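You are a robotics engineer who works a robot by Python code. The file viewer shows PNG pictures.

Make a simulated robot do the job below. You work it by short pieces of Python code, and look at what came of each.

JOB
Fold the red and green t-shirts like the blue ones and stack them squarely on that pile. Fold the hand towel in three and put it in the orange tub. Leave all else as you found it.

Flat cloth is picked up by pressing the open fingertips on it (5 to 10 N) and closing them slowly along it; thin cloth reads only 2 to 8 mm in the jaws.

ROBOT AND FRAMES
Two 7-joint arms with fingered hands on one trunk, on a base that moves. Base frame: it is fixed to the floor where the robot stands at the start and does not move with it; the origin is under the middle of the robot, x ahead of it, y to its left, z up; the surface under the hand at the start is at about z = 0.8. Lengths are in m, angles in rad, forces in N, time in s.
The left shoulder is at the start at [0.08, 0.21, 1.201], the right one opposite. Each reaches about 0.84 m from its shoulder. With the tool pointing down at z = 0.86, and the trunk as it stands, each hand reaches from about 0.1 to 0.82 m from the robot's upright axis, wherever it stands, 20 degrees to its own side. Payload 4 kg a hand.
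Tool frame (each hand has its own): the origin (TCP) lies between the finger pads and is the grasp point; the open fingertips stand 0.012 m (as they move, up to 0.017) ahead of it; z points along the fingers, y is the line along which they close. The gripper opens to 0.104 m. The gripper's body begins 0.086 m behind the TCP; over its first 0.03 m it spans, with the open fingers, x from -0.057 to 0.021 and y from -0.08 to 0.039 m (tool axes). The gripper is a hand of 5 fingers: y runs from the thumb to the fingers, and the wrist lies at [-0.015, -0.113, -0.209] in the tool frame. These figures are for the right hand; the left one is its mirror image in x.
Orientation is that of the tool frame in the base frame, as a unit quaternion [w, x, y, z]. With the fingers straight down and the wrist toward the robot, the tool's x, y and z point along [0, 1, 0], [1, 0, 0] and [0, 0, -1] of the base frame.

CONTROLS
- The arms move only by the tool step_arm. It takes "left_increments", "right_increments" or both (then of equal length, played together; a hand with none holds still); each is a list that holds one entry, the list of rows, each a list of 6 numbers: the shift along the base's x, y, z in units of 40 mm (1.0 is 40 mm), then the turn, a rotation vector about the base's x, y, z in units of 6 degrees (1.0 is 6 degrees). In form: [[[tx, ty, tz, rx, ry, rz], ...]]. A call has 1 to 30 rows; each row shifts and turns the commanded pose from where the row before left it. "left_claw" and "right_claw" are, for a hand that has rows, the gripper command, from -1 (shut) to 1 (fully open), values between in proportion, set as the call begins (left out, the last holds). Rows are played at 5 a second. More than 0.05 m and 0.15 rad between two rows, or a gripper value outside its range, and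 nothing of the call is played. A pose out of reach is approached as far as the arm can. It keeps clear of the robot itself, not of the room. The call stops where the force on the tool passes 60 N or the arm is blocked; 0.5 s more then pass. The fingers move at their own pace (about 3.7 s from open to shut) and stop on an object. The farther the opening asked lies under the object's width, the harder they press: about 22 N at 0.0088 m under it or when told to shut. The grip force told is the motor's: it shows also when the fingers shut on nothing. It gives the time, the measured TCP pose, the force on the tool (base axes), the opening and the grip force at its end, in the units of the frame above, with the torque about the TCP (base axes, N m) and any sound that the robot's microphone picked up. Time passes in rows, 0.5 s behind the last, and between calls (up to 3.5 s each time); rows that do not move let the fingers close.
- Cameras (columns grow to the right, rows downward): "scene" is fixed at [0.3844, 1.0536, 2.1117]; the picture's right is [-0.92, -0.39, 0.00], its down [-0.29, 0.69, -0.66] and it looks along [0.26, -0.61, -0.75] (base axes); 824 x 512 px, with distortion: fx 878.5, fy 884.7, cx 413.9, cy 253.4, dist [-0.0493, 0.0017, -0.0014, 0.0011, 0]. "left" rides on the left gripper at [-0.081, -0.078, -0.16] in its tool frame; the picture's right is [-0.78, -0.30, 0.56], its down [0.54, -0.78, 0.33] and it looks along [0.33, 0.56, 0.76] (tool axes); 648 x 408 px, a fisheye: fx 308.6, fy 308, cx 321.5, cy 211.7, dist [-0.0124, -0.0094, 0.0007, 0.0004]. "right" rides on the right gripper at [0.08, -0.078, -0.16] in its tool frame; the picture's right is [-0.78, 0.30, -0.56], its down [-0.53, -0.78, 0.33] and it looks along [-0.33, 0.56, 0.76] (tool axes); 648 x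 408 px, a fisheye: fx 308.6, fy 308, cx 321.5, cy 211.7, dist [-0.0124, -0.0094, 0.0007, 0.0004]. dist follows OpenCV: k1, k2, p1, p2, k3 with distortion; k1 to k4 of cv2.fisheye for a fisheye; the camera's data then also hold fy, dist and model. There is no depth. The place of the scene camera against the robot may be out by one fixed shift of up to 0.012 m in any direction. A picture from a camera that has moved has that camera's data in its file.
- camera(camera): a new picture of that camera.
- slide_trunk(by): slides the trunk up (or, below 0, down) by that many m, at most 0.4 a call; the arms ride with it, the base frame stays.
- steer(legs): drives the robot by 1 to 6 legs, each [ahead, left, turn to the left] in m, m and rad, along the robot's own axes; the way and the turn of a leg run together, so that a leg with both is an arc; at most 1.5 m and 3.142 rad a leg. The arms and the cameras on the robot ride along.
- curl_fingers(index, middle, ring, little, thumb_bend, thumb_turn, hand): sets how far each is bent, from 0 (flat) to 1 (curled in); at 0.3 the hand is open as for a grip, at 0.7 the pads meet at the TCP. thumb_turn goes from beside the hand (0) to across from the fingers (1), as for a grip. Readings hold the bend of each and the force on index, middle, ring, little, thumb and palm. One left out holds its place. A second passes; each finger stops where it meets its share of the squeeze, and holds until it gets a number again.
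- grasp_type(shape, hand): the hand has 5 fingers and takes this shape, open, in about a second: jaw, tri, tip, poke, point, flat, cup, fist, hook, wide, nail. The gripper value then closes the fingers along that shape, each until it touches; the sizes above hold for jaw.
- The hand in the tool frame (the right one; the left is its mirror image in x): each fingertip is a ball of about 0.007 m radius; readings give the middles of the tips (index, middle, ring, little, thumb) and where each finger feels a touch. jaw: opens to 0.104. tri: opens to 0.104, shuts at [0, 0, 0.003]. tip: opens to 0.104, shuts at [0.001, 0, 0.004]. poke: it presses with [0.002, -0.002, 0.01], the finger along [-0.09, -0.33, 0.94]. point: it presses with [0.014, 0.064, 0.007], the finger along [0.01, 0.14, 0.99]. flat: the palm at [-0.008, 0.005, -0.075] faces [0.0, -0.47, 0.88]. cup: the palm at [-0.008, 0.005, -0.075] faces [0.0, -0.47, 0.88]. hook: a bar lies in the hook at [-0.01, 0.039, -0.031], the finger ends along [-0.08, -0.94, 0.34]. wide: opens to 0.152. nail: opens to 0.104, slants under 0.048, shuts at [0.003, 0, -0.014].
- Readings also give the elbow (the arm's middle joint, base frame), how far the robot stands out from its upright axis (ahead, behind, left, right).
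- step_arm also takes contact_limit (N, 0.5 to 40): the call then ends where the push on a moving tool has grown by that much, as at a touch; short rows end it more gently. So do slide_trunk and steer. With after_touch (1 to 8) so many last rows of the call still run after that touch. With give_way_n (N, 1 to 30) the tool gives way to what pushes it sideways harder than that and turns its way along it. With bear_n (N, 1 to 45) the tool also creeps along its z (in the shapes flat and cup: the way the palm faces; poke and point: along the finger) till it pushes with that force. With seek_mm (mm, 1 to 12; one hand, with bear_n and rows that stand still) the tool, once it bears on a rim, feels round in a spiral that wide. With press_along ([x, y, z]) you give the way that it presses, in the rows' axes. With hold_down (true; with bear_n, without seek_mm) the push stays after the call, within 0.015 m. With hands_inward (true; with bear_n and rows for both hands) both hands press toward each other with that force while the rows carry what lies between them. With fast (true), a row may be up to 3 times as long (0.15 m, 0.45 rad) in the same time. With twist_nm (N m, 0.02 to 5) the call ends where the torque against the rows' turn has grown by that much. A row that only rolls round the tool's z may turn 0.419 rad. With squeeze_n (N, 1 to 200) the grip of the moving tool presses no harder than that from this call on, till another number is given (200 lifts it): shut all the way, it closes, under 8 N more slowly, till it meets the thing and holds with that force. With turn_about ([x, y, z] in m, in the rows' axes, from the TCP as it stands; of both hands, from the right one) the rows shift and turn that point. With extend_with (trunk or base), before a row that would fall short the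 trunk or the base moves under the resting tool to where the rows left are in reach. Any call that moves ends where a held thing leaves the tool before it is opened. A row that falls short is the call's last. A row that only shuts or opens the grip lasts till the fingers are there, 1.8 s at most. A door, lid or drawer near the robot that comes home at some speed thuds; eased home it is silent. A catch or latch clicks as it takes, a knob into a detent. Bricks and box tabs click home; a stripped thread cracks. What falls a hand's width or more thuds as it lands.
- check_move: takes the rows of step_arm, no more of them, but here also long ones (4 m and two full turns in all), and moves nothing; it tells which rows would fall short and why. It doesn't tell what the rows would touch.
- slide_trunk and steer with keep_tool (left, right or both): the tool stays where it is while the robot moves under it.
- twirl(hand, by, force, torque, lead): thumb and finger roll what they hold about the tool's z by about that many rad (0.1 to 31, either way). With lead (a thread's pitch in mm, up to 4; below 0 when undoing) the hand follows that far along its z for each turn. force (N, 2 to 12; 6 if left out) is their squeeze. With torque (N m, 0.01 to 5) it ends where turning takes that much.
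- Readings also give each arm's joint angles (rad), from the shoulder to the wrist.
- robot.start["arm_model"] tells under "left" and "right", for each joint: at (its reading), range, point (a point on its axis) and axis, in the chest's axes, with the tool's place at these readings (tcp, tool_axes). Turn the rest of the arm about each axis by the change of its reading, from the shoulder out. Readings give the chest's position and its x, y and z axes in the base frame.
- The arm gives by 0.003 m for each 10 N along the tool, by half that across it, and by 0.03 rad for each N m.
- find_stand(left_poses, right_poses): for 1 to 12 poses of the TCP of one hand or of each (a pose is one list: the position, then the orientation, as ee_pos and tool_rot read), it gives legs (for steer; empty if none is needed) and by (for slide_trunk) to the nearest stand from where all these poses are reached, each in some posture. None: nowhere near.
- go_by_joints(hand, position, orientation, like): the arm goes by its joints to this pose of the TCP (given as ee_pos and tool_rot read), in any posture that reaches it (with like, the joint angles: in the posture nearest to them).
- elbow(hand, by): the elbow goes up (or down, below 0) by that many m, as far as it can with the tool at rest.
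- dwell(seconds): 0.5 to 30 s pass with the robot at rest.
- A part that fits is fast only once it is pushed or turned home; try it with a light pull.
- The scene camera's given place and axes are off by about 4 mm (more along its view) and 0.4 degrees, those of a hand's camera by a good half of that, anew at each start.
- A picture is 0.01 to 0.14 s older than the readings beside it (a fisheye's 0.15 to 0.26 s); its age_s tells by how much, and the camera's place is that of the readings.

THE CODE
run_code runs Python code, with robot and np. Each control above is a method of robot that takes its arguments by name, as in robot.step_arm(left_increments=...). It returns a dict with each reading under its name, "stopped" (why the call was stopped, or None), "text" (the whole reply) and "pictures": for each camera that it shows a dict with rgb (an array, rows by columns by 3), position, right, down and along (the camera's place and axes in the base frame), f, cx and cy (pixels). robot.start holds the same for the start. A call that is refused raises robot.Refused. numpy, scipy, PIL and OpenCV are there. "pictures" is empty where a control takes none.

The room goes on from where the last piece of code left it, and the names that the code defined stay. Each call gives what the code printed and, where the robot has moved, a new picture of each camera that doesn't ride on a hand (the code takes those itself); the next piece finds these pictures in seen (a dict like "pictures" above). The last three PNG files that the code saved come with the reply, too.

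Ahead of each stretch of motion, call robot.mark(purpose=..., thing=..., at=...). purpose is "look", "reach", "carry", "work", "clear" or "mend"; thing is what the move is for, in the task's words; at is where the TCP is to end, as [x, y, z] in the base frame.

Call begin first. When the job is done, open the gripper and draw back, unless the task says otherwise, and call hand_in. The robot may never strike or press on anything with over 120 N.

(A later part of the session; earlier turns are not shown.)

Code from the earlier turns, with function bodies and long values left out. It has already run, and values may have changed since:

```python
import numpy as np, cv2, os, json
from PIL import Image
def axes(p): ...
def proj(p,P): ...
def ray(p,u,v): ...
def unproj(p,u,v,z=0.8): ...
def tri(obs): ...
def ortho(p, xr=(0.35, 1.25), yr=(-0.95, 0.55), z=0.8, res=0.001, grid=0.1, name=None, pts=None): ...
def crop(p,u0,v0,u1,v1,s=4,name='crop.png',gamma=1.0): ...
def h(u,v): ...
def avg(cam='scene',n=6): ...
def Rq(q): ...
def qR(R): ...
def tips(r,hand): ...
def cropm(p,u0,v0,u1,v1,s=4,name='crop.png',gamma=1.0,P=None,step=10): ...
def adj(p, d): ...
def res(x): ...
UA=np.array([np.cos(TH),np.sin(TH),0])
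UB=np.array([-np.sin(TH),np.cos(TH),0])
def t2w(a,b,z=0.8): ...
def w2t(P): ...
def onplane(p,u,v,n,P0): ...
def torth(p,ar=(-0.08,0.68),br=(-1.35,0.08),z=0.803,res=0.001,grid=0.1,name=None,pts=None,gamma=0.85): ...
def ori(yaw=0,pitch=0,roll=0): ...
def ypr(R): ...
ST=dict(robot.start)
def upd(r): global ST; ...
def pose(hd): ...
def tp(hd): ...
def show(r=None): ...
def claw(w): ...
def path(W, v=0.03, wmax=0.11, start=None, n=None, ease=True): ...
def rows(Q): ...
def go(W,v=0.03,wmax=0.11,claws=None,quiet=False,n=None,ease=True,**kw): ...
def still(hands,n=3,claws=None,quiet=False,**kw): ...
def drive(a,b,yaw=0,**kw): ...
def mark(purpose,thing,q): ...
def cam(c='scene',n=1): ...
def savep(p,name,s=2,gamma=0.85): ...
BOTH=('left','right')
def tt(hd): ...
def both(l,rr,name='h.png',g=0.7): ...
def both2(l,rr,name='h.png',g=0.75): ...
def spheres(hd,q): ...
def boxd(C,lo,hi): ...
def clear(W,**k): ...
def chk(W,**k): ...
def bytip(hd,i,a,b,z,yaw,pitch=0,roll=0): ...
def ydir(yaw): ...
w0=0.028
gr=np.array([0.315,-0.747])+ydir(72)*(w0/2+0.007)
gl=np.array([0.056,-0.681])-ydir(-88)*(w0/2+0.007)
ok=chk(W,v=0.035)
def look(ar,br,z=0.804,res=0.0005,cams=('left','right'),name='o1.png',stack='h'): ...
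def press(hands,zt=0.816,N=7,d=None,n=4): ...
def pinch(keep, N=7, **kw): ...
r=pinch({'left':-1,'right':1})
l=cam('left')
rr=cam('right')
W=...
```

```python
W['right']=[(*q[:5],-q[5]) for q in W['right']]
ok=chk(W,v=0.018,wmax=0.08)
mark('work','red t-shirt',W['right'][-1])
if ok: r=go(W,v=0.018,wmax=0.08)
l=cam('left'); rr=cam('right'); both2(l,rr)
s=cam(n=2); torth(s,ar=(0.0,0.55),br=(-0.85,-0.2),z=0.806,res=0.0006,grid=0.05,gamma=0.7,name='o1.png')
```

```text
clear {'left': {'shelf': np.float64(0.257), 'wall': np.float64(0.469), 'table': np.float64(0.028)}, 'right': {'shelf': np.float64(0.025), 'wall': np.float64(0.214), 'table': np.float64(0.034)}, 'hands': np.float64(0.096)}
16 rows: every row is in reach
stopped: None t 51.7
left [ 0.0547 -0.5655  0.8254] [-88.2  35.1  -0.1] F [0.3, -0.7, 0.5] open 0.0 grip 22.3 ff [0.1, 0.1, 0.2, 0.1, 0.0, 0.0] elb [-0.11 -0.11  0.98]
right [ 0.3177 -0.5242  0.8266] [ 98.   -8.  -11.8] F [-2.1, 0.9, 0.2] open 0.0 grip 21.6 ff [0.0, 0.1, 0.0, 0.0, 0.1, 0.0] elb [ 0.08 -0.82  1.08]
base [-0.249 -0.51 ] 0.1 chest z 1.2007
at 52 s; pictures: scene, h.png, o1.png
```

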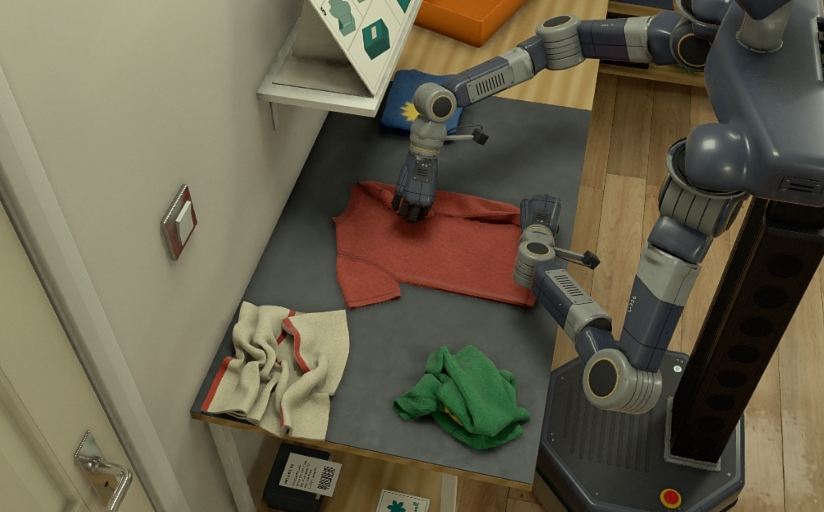

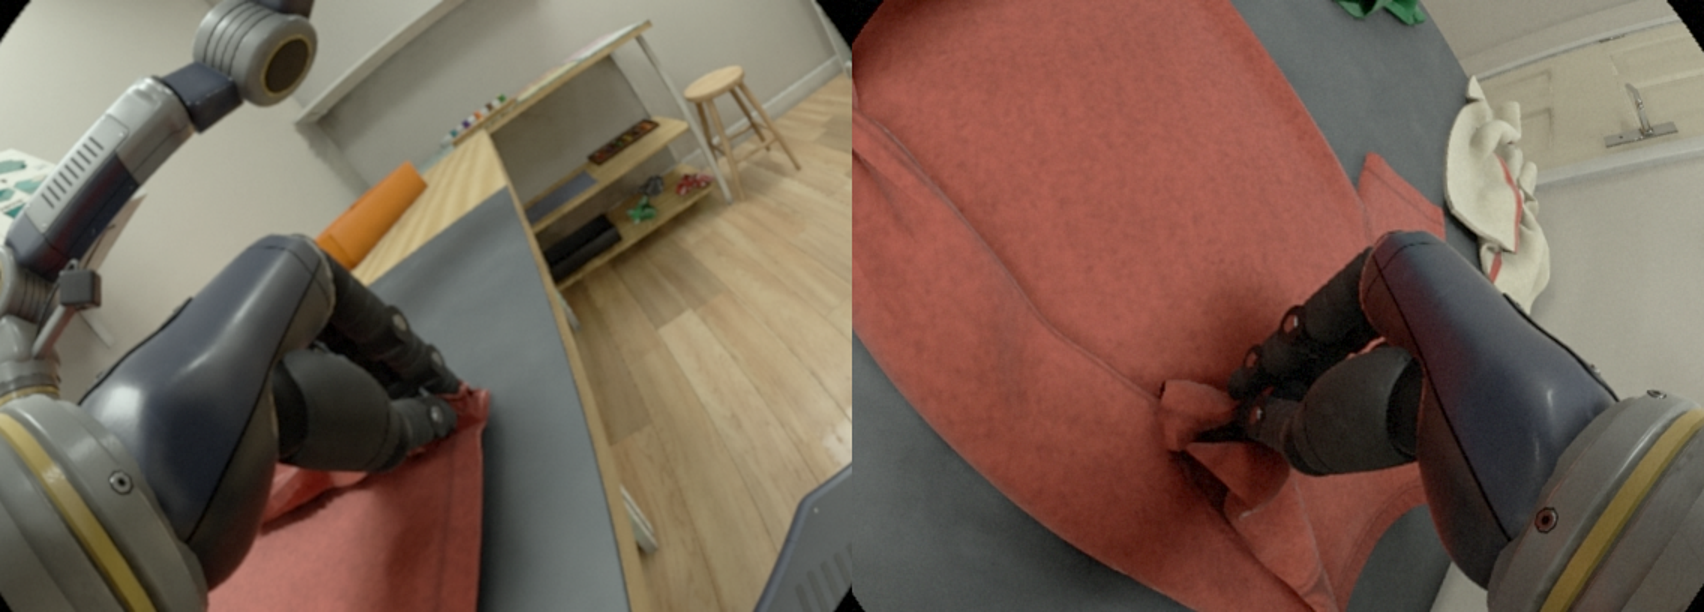

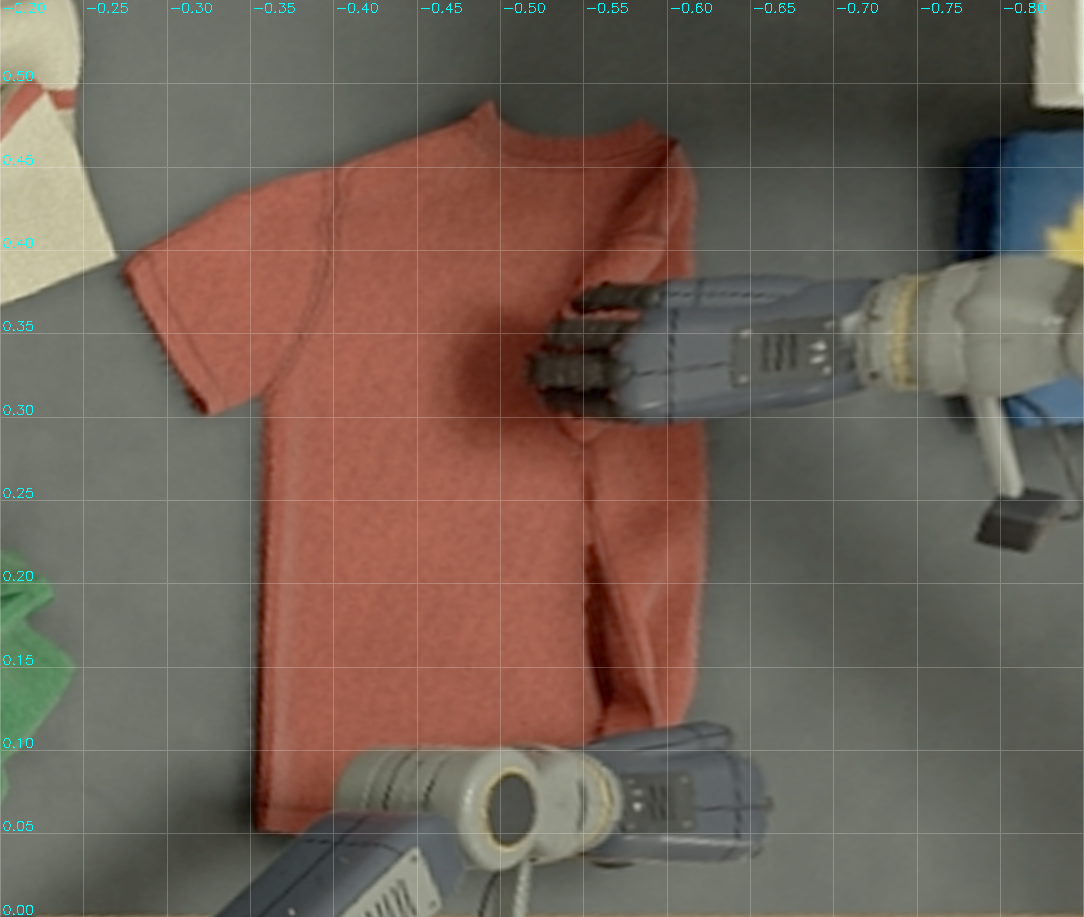

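```python
look((0.0,0.52),(-0.72,-0.34),z=0.807,res=0.0005)
```

```text
at 52 s; pictures: o1.png
```

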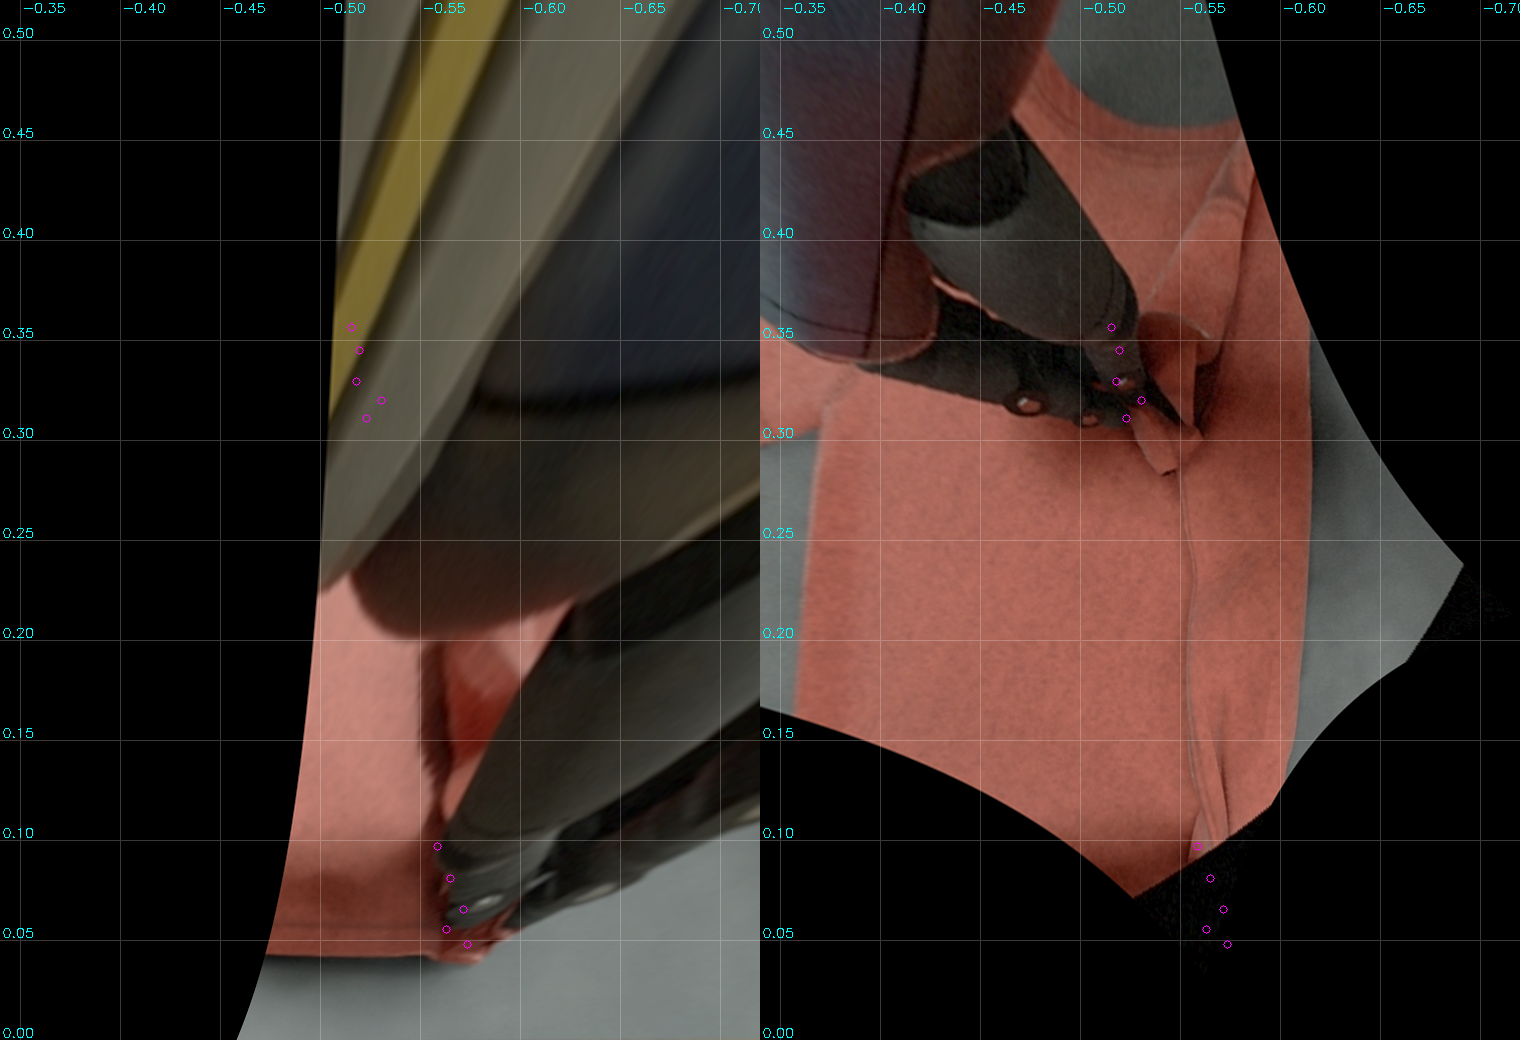

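```python
mark('clear','red t-shirt',(0.318,-0.51,0.827))
W={'left':[(0.055,-0.556,0.828,-88,35,0)],'right':[(0.318,-0.512,0.825,98,-2,-10)]}
r=go(W,n=6,ease=False,claws={'left':claw(0.034),'right':claw(0.034)})
l=cam('left'); rr=cam('right'); both(l,rr)
```

```text
stopped: None t 53.6
left [ 0.0551 -0.5566  0.8277] [-88.2  35.1  -0.1] F [-0.1, 0.6, 0.0] open 0.0329 grip 0.0 ff [0.0, 0.1, 0.1, 0.0, 0.1, 0.0] elb [-0.11 -0.1   0.98]
right [ 0.3182 -0.5126  0.8248] [ 98.   -1.9 -10. ] F [0.6, -0.4, -0.4] open 0.0353 grip 0.0 ff [0.1, 0.1, 0.0, 0.0, 0.0, 0.0] elb [ 0.08 -0.82  1.07]
base [-0.249 -0.51 ] 0.1 chest z 1.2001
at 54 s; pictures: scene, h.png
```

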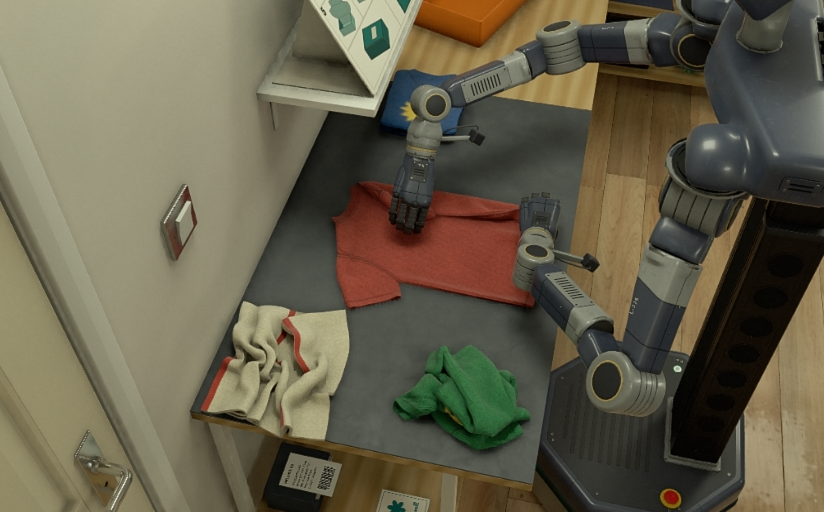

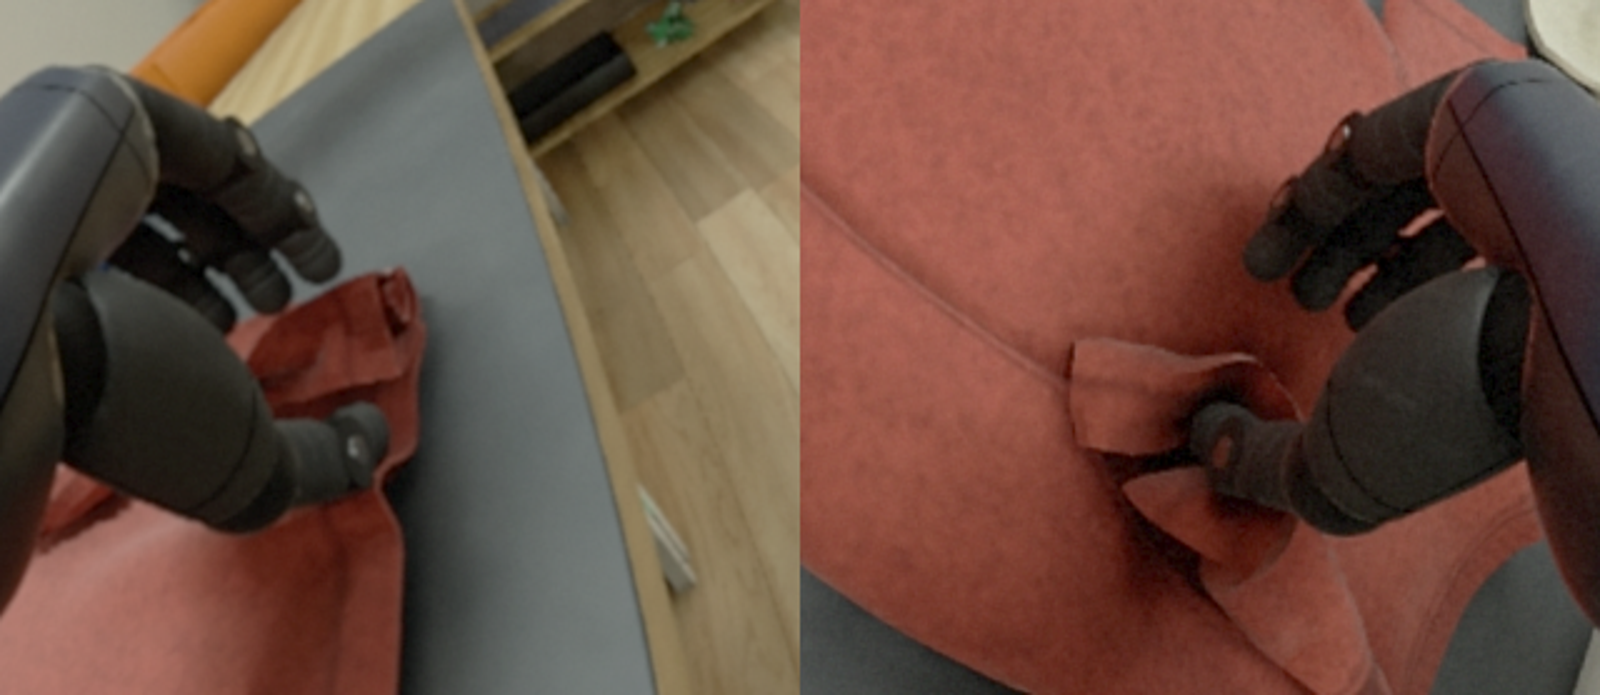

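```python
l=cam('left',4); 
cropm(l,270,200,420,380,6,'c1.png',0.6,P=tips(ST,'left'),step=10)
print(tt('left').round(3)); print(tt('right').round(3))
for uv in [(361,237),(352,240),(366,260),(365,280),(357,284),(300,268)]:
    print(uv,[w2t(unproj(l,*uv,z=z_)).round(3) for z_ in (0.805,0.82)])
s=cam(n=4); cropm(s,440,170,580,260,8,'c2.png',0.65,step=10)
```

```text
[[ 0.049 -0.579  0.838]
 [ 0.067 -0.578  0.837]
 [ 0.084 -0.575  0.842]
 [ 0.098 -0.57   0.854]
 [ 0.055 -0.538  0.81 ]]
[[ 0.31  -0.489  0.819]
 [ 0.326 -0.486  0.821]
 [ 0.343 -0.483  0.828]
 [ 0.354 -0.48   0.843]
 [ 0.322 -0.537  0.822]]
(361, 237) [array([ 0.045, -0.61 ,  0.805]), array([ 0.035, -0.581,  0.82 ])]
(352, 240) [array([ 0.054, -0.614,  0.805]), array([ 0.043, -0.585,  0.82 ])]
(366, 260) [array([ 0.041, -0.576,  0.805]), array([ 0.031, -0.552,  0.82 ])]
(365, 280) [array([ 0.042, -0.555,  0.805]), array([ 0.032, -0.534,  0.82 ])]
(357, 284) [array([ 0.049, -0.556,  0.805]), array([ 0.038, -0.534,  0.82 ])]
(300, 268) [array([ 0.112, -0.618,  0.805]), array([ 0.092, -0.589,  0.82 ])]
at 54 s; pictures: c1.png, c2.png
```

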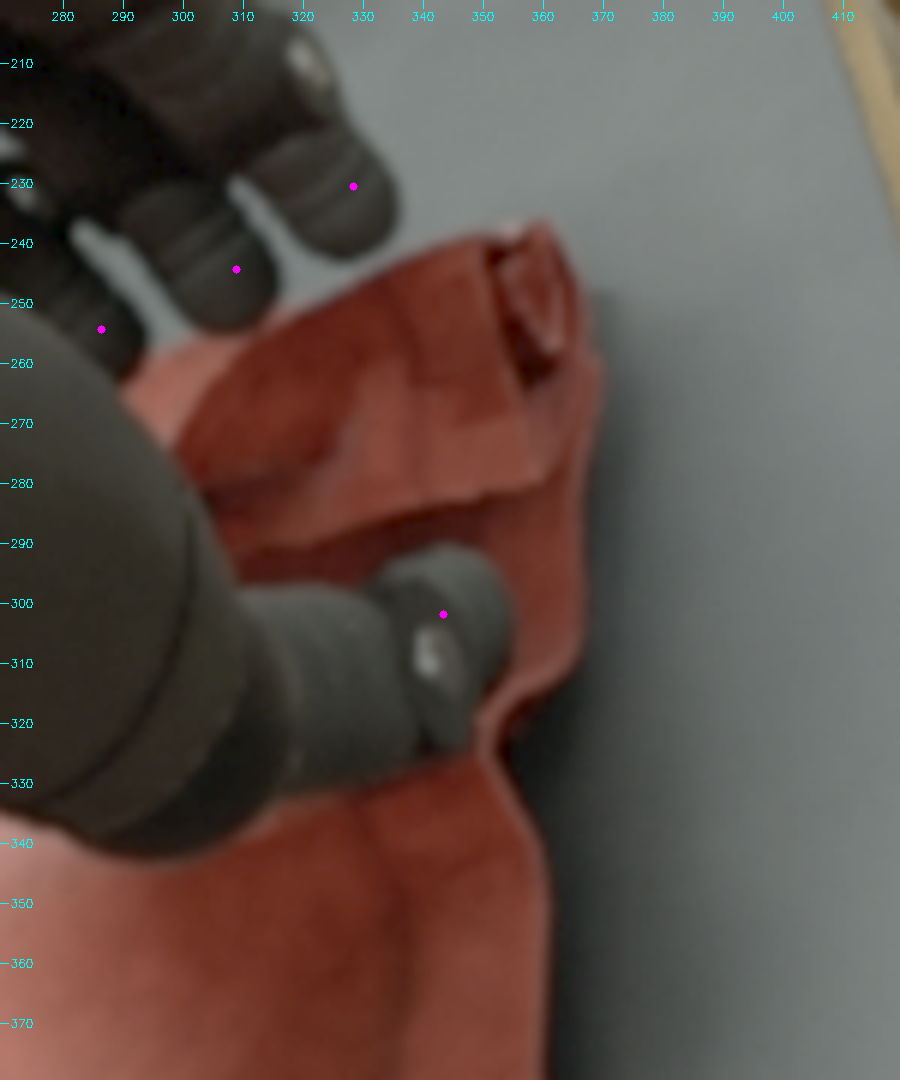

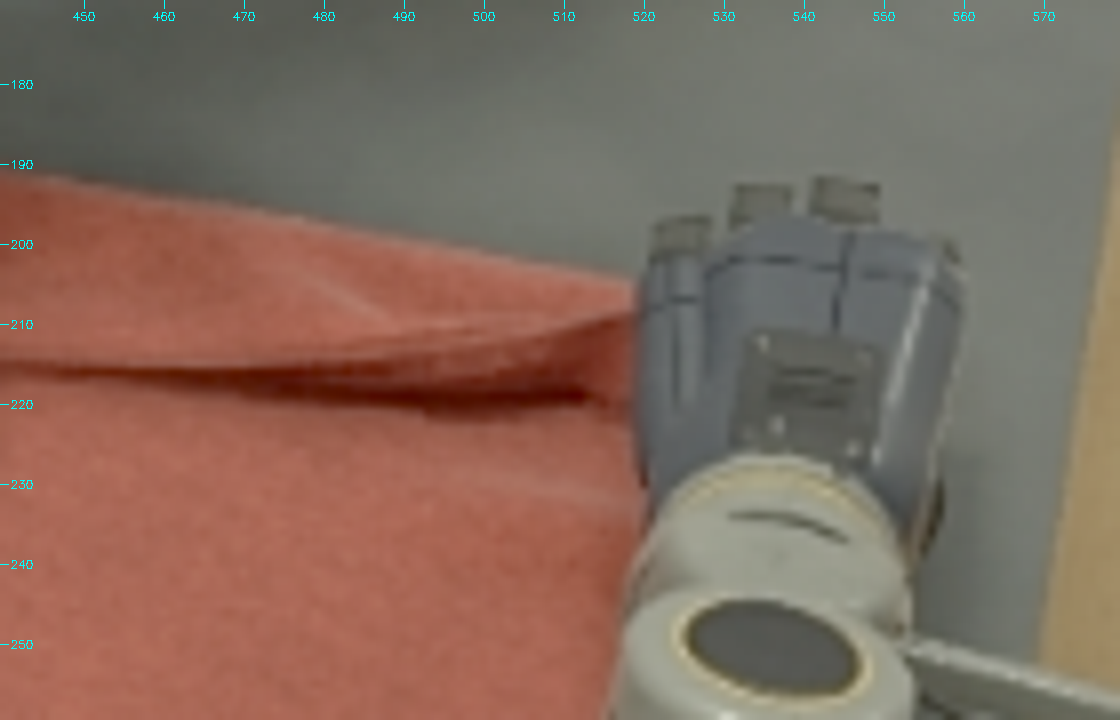

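```python
W={'left':[bytip('left',1,0.067,-0.592,0.840,-88,10),bytip('left',1,0.067,-0.600,0.826,-88,-6),bytip('left',1,0.067,-0.585,0.8205,-88,-9),bytip('left',1,0.067,-0.55,0.8195,-88,-9),bytip('left',1,0.067,-0.515,0.820,-88,-9)],
   'right':[bytip('right',4,0.322,-0.534,0.820,98,4,-10),bytip('right',4,0.323,-0.525,0.819,96,8,-10),bytip('right',4,0.326,-0.508,0.818,94,10,-10),bytip('right',4,0.331,-0.482,0.818,92,10,-10),bytip('right',4,0.337,-0.455,0.818,90,10,-10)]}
ok=chk(W,v=0.012,wmax=0.1)
mark('mend','red t-shirt',W['left'][-1])
if ok: r=go(W,v=0.012,wmax=0.1)
l=cam('left'); rr=cam('right'); both2(l,rr)
s=cam(n=2); torth(s,ar=(0.0,0.55),br=(-0.85,-0.2),z=0.806,res=0.0006,grid=0.05,gamma=0.7,name='o1.png')
```

```text
clear {'left': {'shelf': np.float64(0.25), 'wall': np.float64(0.467), 'table': np.float64(0.028)}, 'right': {'shelf': np.float64(0.025), 'wall': np.float64(0.22), 'table': np.float64(0.045)}, 'hands': np.float64(0.083)}
17 rows: every row is in reach
stopped: None t 57.6
left [ 0.0553 -0.4922  0.8281] [-87.9  -9.    0.1] F [-0.8, 0.1, -0.5] open 0.0344 grip 0.0 ff [0.1, 0.0, 0.0, 0.1, 0.1, 0.0] elb [ 0.05 -0.12  1.11]
right [ 0.3371 -0.4296  0.8262] [90.1 10.  -9.7] F [0.2, 1.6, -0.6] open 0.0353 grip 0.1 ff [0.1, 0.0, 0.1, 0.0, 0.0, 0.0] elb [ 0.08 -0.77  1.05]
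base [-0.249 -0.51 ] 0.1 chest z 1.2014
at 58 s; pictures: scene, h.png, o1.png
```

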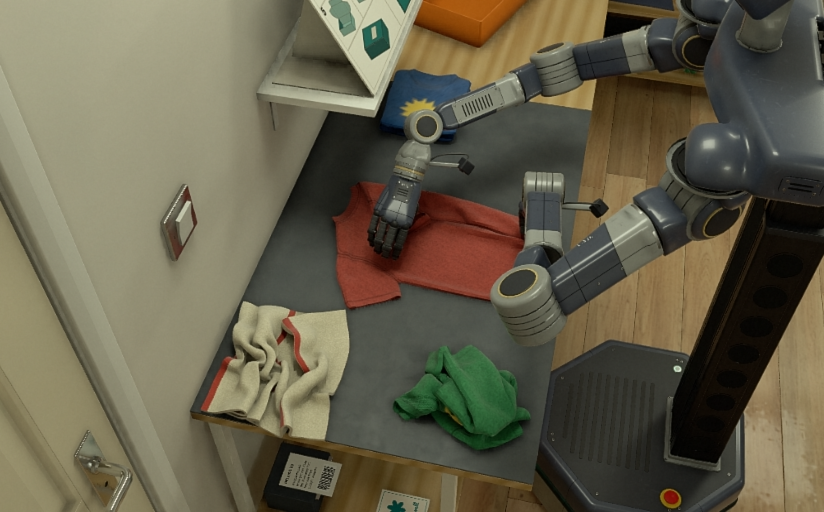

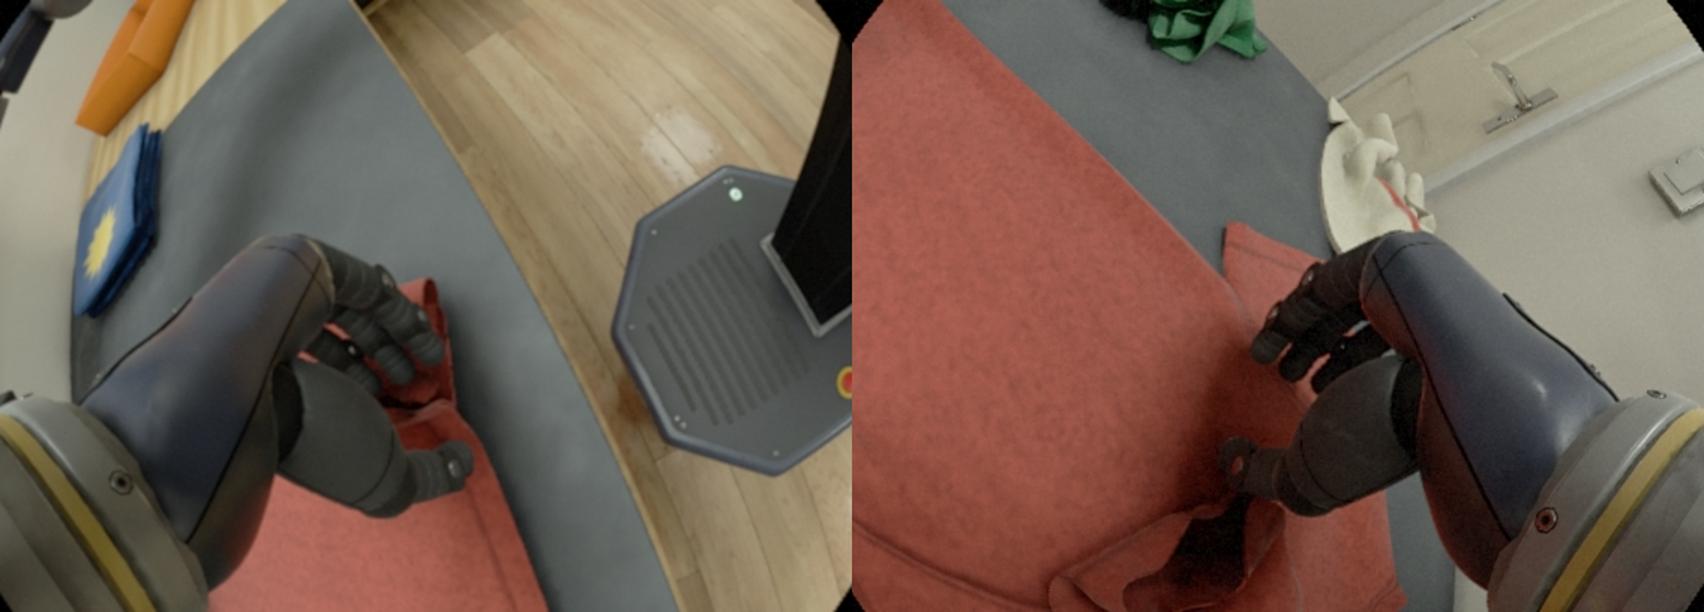

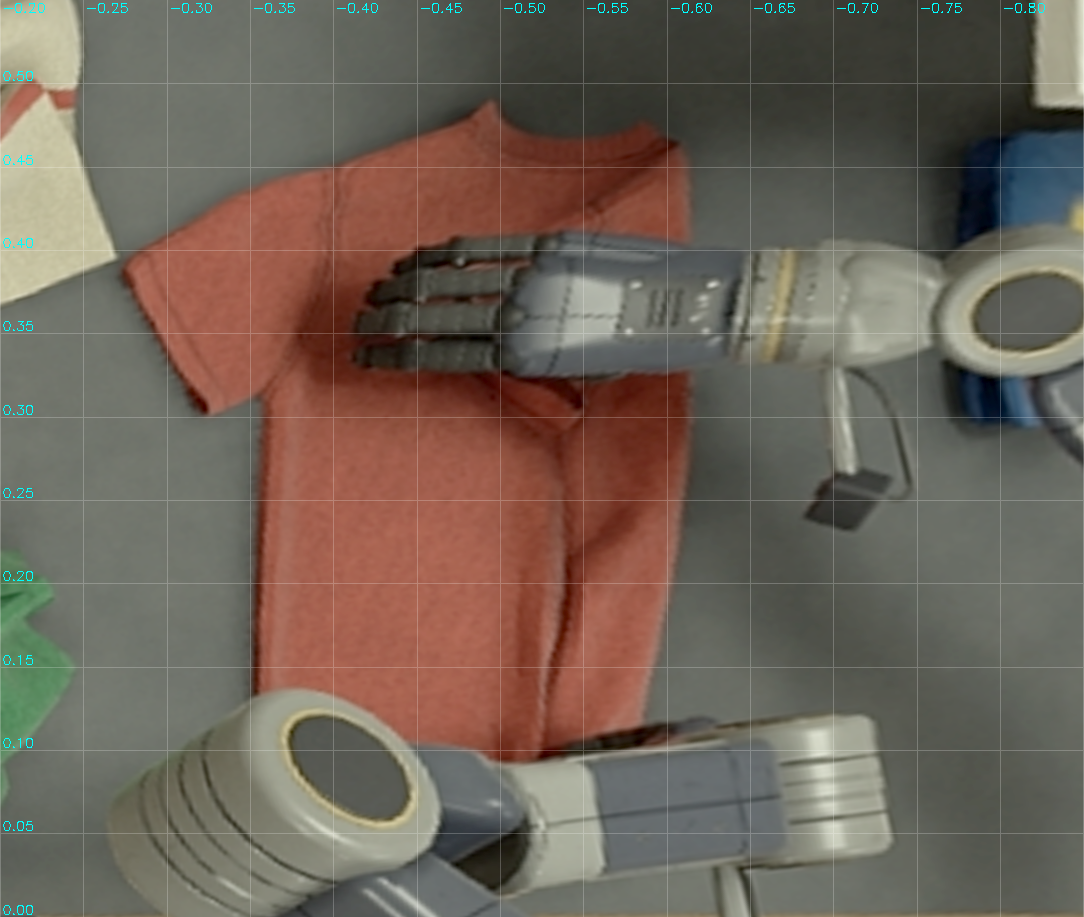

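```python
look([(-0.02,0.25),(0.2,0.47)],[(-0.68,-0.33),(-0.68,-0.33)],z=0.808,res=0.0005)
l=cam('left',3); cropm(l,270,190,430,400,5,'c1.png',0.6,P=tips(ST,'left'),step=10)
rr=cam('right',3); cropm(rr,100,260,400,408,4,'c2.png',0.6,P=tips(ST,'right'),step=20)
```

```text
at 58 s; pictures: o1.png, c1.png, c2.png
```

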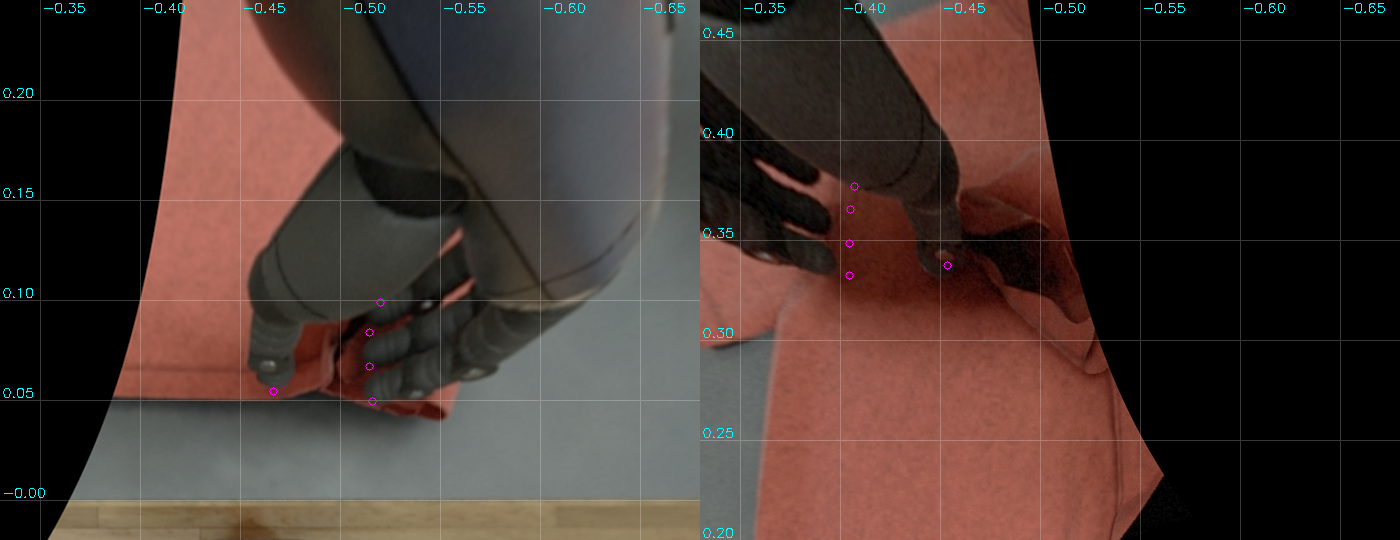

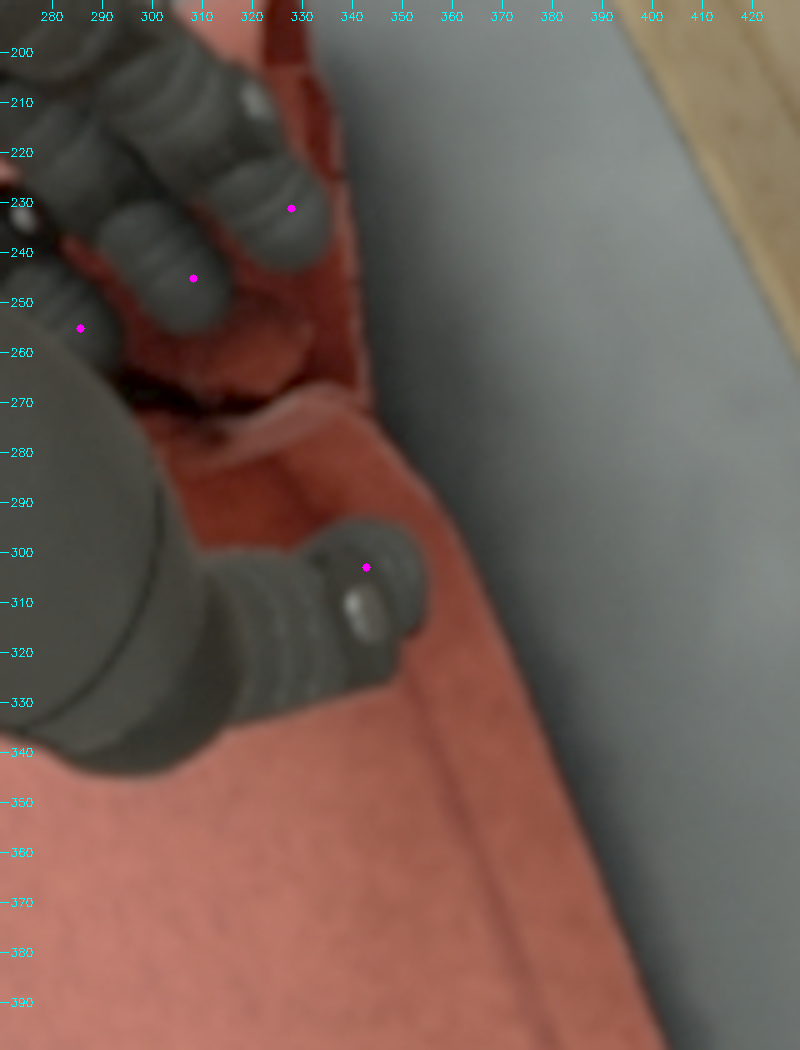

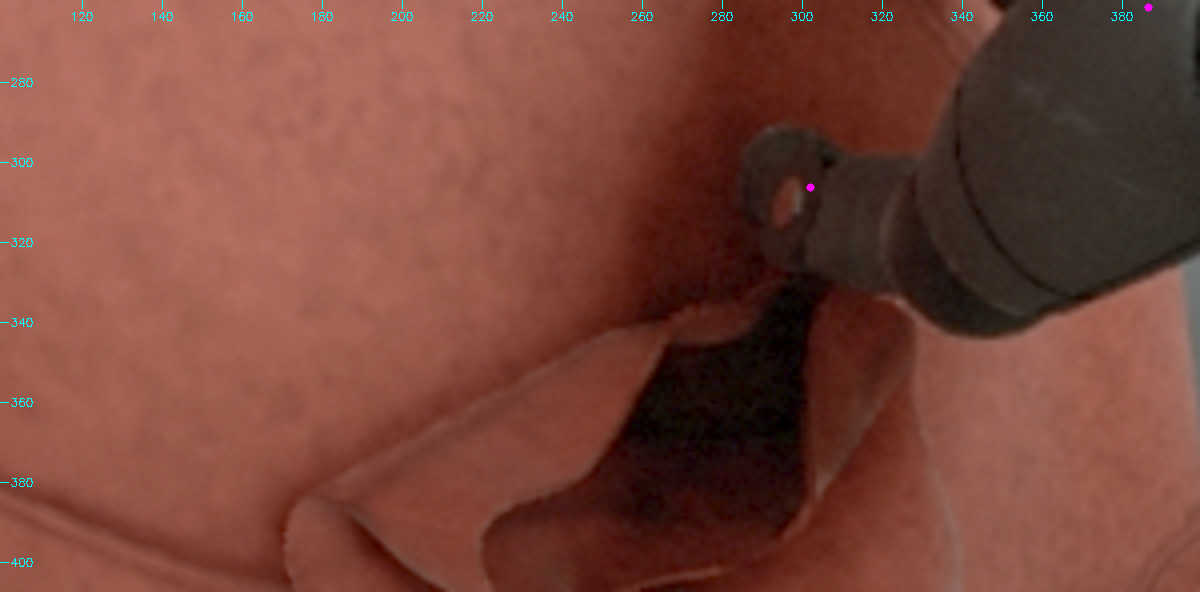

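```python
mark('mend','red t-shirt',(0.058,-0.515,0.815))
r=go({'left':[(0.058,-0.494,0.822,-88,3,0)]},v=0.02,quiet=True)
r=press(('left',),zt=0.818,N=5,n=3); show(r)
def spread(hd,w1,keep,N=5):
    y=pose(hd)[1].apply([0,1,0]); y[2]=0; y/=np.linalg.norm(y); dw=w1-ST[hd+'_opening']; m=max(1,int(np.ceil(dw/0.0056)))
    st_=-keep*y*dw/2/m/0.04
    r=upd(robot.step_arm(**{hd+'_increments':[[[float(st_[0]),float(st_[1]),0,0,0,0]]*m+[[0]*6]],hd+'_claw':claw(w1)},bear_n=N)); show(r); return r
r=spread('left',0.078,-1)
l=cam('left',2); cropm(l,240,140,460,408,4,'c1.png',0.6,step=20)
look((-0.02,0.25),(-0.68,-0.33),z=0.806,cams=('left','scene'))
```

```text
stopped: None t 60.4
left [ 0.0578 -0.4949  0.8154] [-87.9   3.4   0.1] F [0.4, -0.4, 5.5] open 0.0347 grip 0.1 ff [0.1, 0.0, 0.0, 0.1, 0.0, 0.1] elb [ 0.01 -0.08  1.09]
right [ 0.3362 -0.43    0.8257] [90.1 10.  -9.7] F [0.2, 2.0, 0.1] open 0.0353 grip 0.0 ff [0.1, 0.0, 0.1, 0.0, 0.0, 0.0] elb [ 0.09 -0.77  1.05]
base [-0.249 -0.51 ] 0.1 chest z 1.2007
stopped: None t 62.7
left [ 0.0594 -0.5166  0.8144] [-87.9   3.    0.1] F [-0.5, -0.4, 6.3] open 0.0403 grip 0.9 ff [0.1, 0.1, 0.0, 0.0, 0.0, 0.0] elb [ 0.02 -0.1   1.08]
right [ 0.3362 -0.4301  0.8259] [90.1 10.  -9.7] F [0.2, 1.9, 0.2] open 0.0353 grip 0.0 ff [0.1, 0.1, 0.1, 0.1, 0.0, 0.0] elb [ 0.09 -0.77  1.05]
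base [-0.249 -0.51 ] 0.1 chest z 1.2007
at 63 s; pictures: scene, c1.png, o1.png
```

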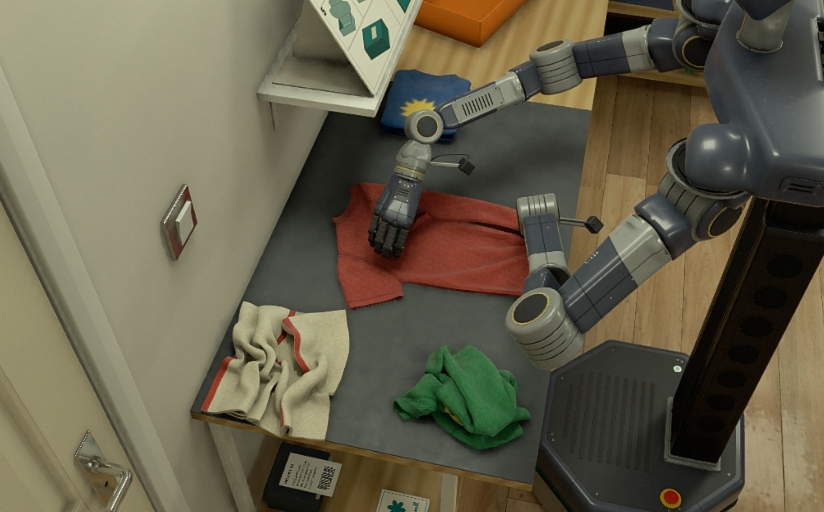

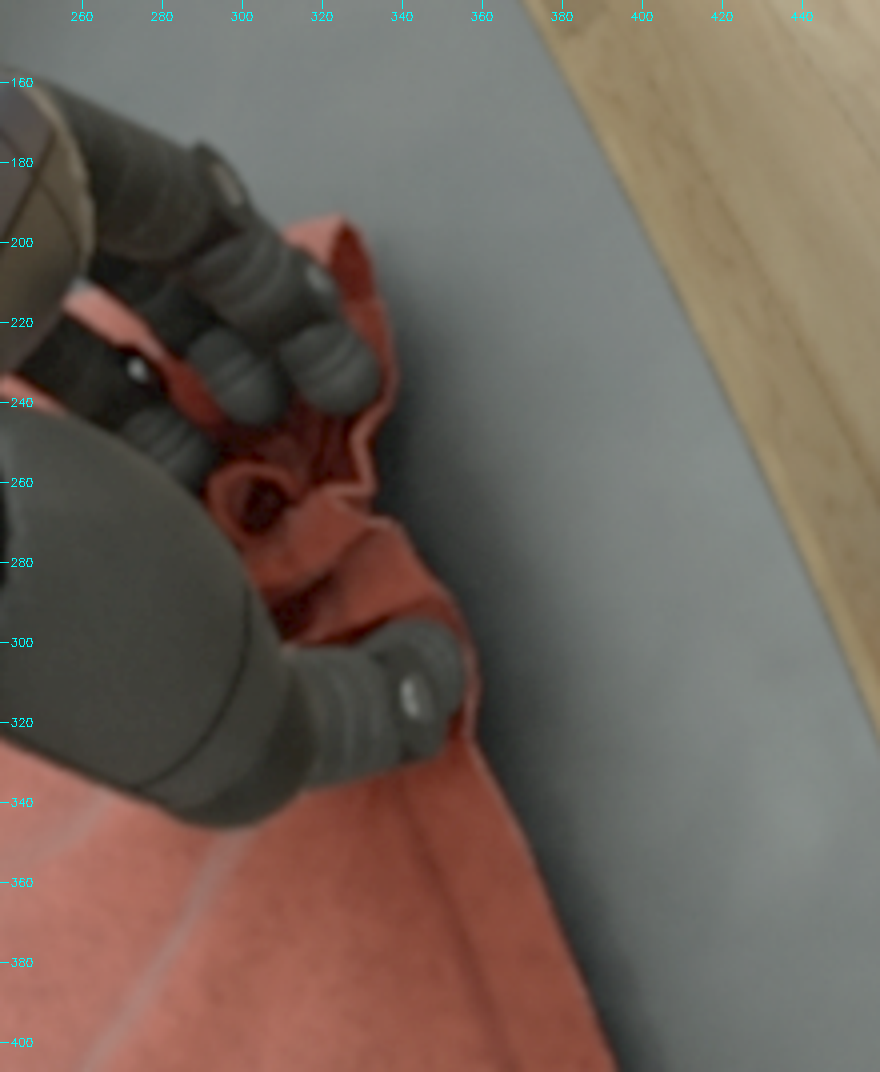

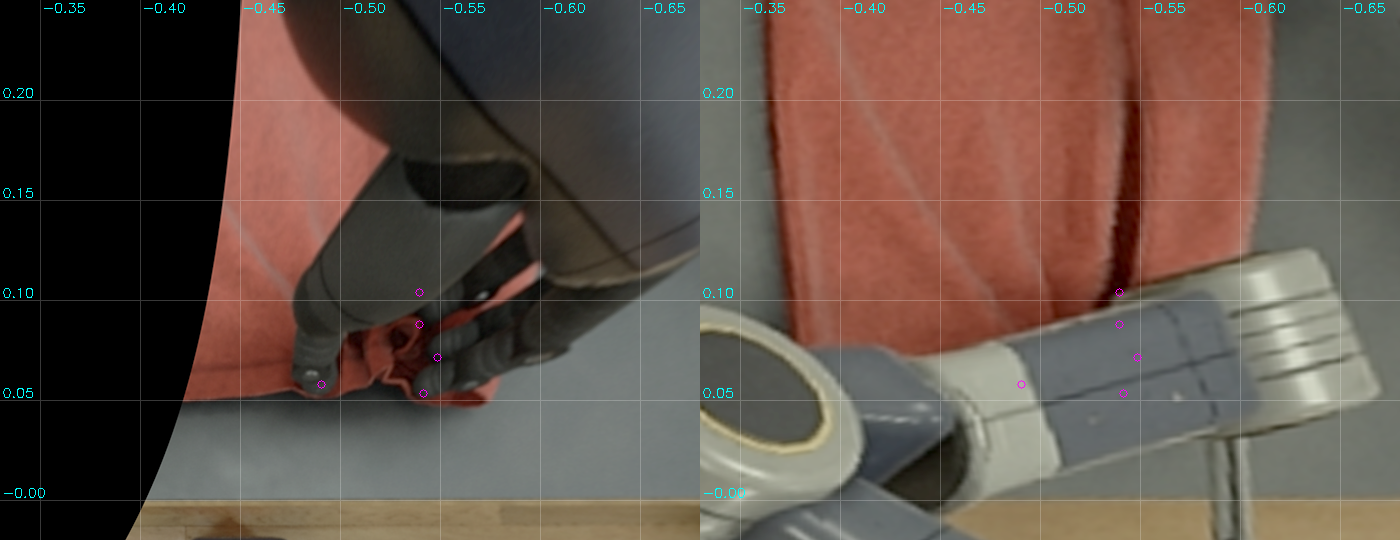

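```python
r=upd(robot.step_arm(left_increments=[[[0,0,0.015,0,0,0]]*3+[[0]*6]*4])); show(r); print(r['text'][:900])
l=cam('left',2); cropm(l,240,140,460,408,4,'c1.png',0.6,step=20)
```

```text
stopped: None t 64.6
left [ 0.0595 -0.5158  0.8149] [-87.9   3.    0. ] F [-0.4, 0.3, 1.9] open 0.0372 grip 0.0 ff [0.0, 0.0, 0.0, 0.0, 0.0, 0.0] elb [ 0.02 -0.1   1.08]
right [ 0.3364 -0.4302  0.8258] [90.1 10.  -9.7] F [0.2, 1.9, 0.2] open 0.0353 grip 0.0 ff [0.1, 0.1, 0.0, 0.0, 0.0, 0.0] elb [ 0.09 -0.77  1.05]
base [-0.249 -0.51 ] 0.1 chest z 1.2006
t: 64.6
left_ee_pos: [0.6259, -0.139, 0.8149]
left_tool_rot: [0.026, 0.994, 0.104, 0.003]
left_wrist_force: [-0.4, 0.3, 1.9]
left_mean force: [-0.37, 0.08, 2.01]
left_moment: [-0.08, 0.04, 0.01]
left_opening: 0.0372
left_grip_force: 0.0
left_shape: jaw
left_bend: [0.58, 0.53, 0.6, 0.6, 0.56, 1.0]
left_finger forces: [0.0, 0.0, 0.0, 0.0, 0.0, 0.0]
left_fingertips: [[-0.0067, 0.022, 0.0039], [0.0108, 0.0299, 0.0039], [0.028, 0.02, -0.0006], [0.0435, 0.0212, -0.0119], [0.0007, -0.0261, 0.0034]]
left_joint angles: [0.74, 1.136, -2.046, 1.916, 1.166, -0.639, -0.284]
left_elbow: [0.518, 0.263, 1.082]
right_ee_pos: [0.8841, -0.0072, 0.8258]
right_tool_rot: [0.076, -0.079, 0.989, 0.094]
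right_wrist_force: [0.2, 1.9, 0.2]
right_mean force: [0.2, 1.95, 0.27]
right_moment: [-0.38, -0.05, 0.08]
right_opening: 0.0353
right_grip_force: 0.0
right_shape: jaw
right_bend: [0.57, 0.57, 0.57, 0.57, 0.57, 1.
at 65 s; pictures: scene, c1.png
```

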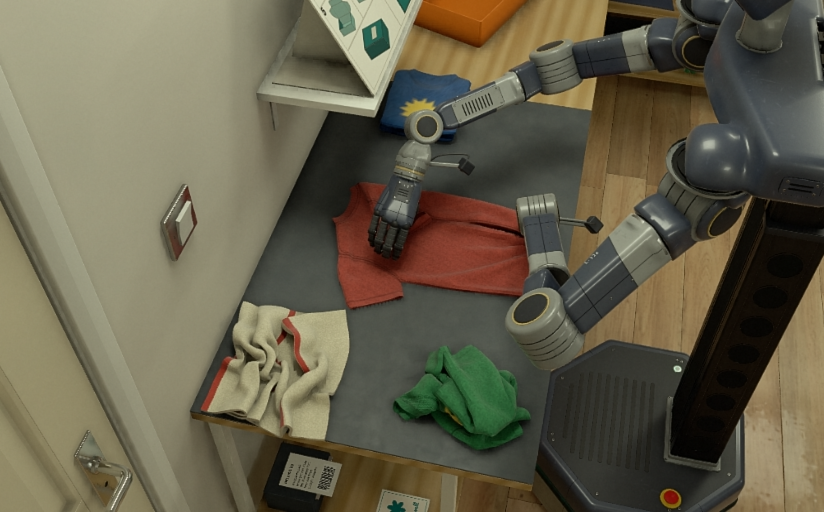

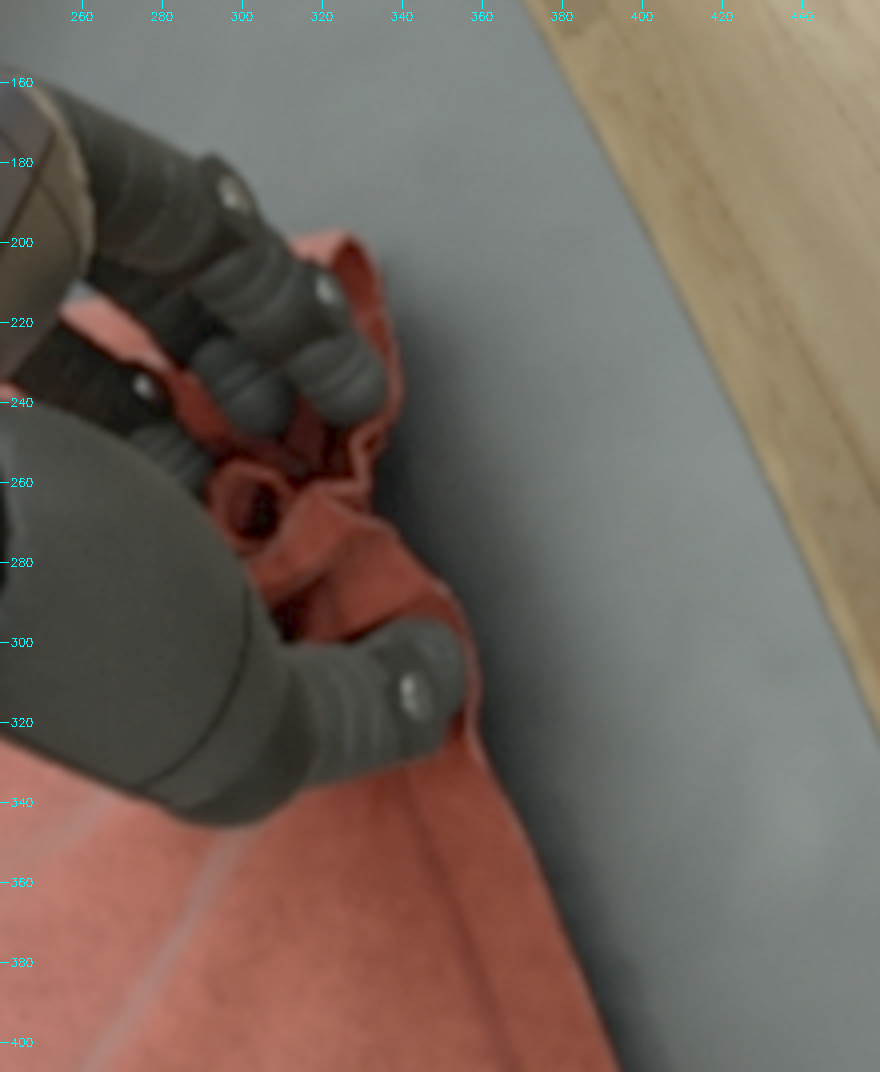

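```python
r=upd(robot.step_arm(left_increments=[[[0,0,0.012,0,0,0]]+[[0]*6]*6],left_claw=claw(0.076))); show(r); print(ST['left_fingertips'])
l=cam('left',2); cropm(l,240,140,460,408,4,'c1.png',0.6,step=20)
```

```text
stopped: None t 67.1
left [ 0.0596 -0.5158  0.8148] [-87.9   3.    0. ] F [0.3, 0.2, 1.8] open 0.0586 grip 0.3 ff [0.1, 0.0, 0.0, 0.0, 0.0, 0.0] elb [ 0.02 -0.1   1.08]
right [ 0.3364 -0.4302  0.8258] [90.1 10.  -9.7] F [0.2, 1.9, 0.2] open 0.0353 grip 0.0 ff [0.0, 0.1, 0.0, 0.1, 0.1, 0.0] elb [ 0.09 -0.77  1.05]
base [-0.249 -0.51 ] 0.1 chest z 1.2006
[[-0.0061, 0.0355, 0.0038], [0.011, 0.0392, 0.0037], [0.0283, 0.0333, -0.0001], [0.0423, 0.0344, -0.0121], [0.0003, -0.036, 0.0018]]
at 67 s; pictures: scene, c1.png
```

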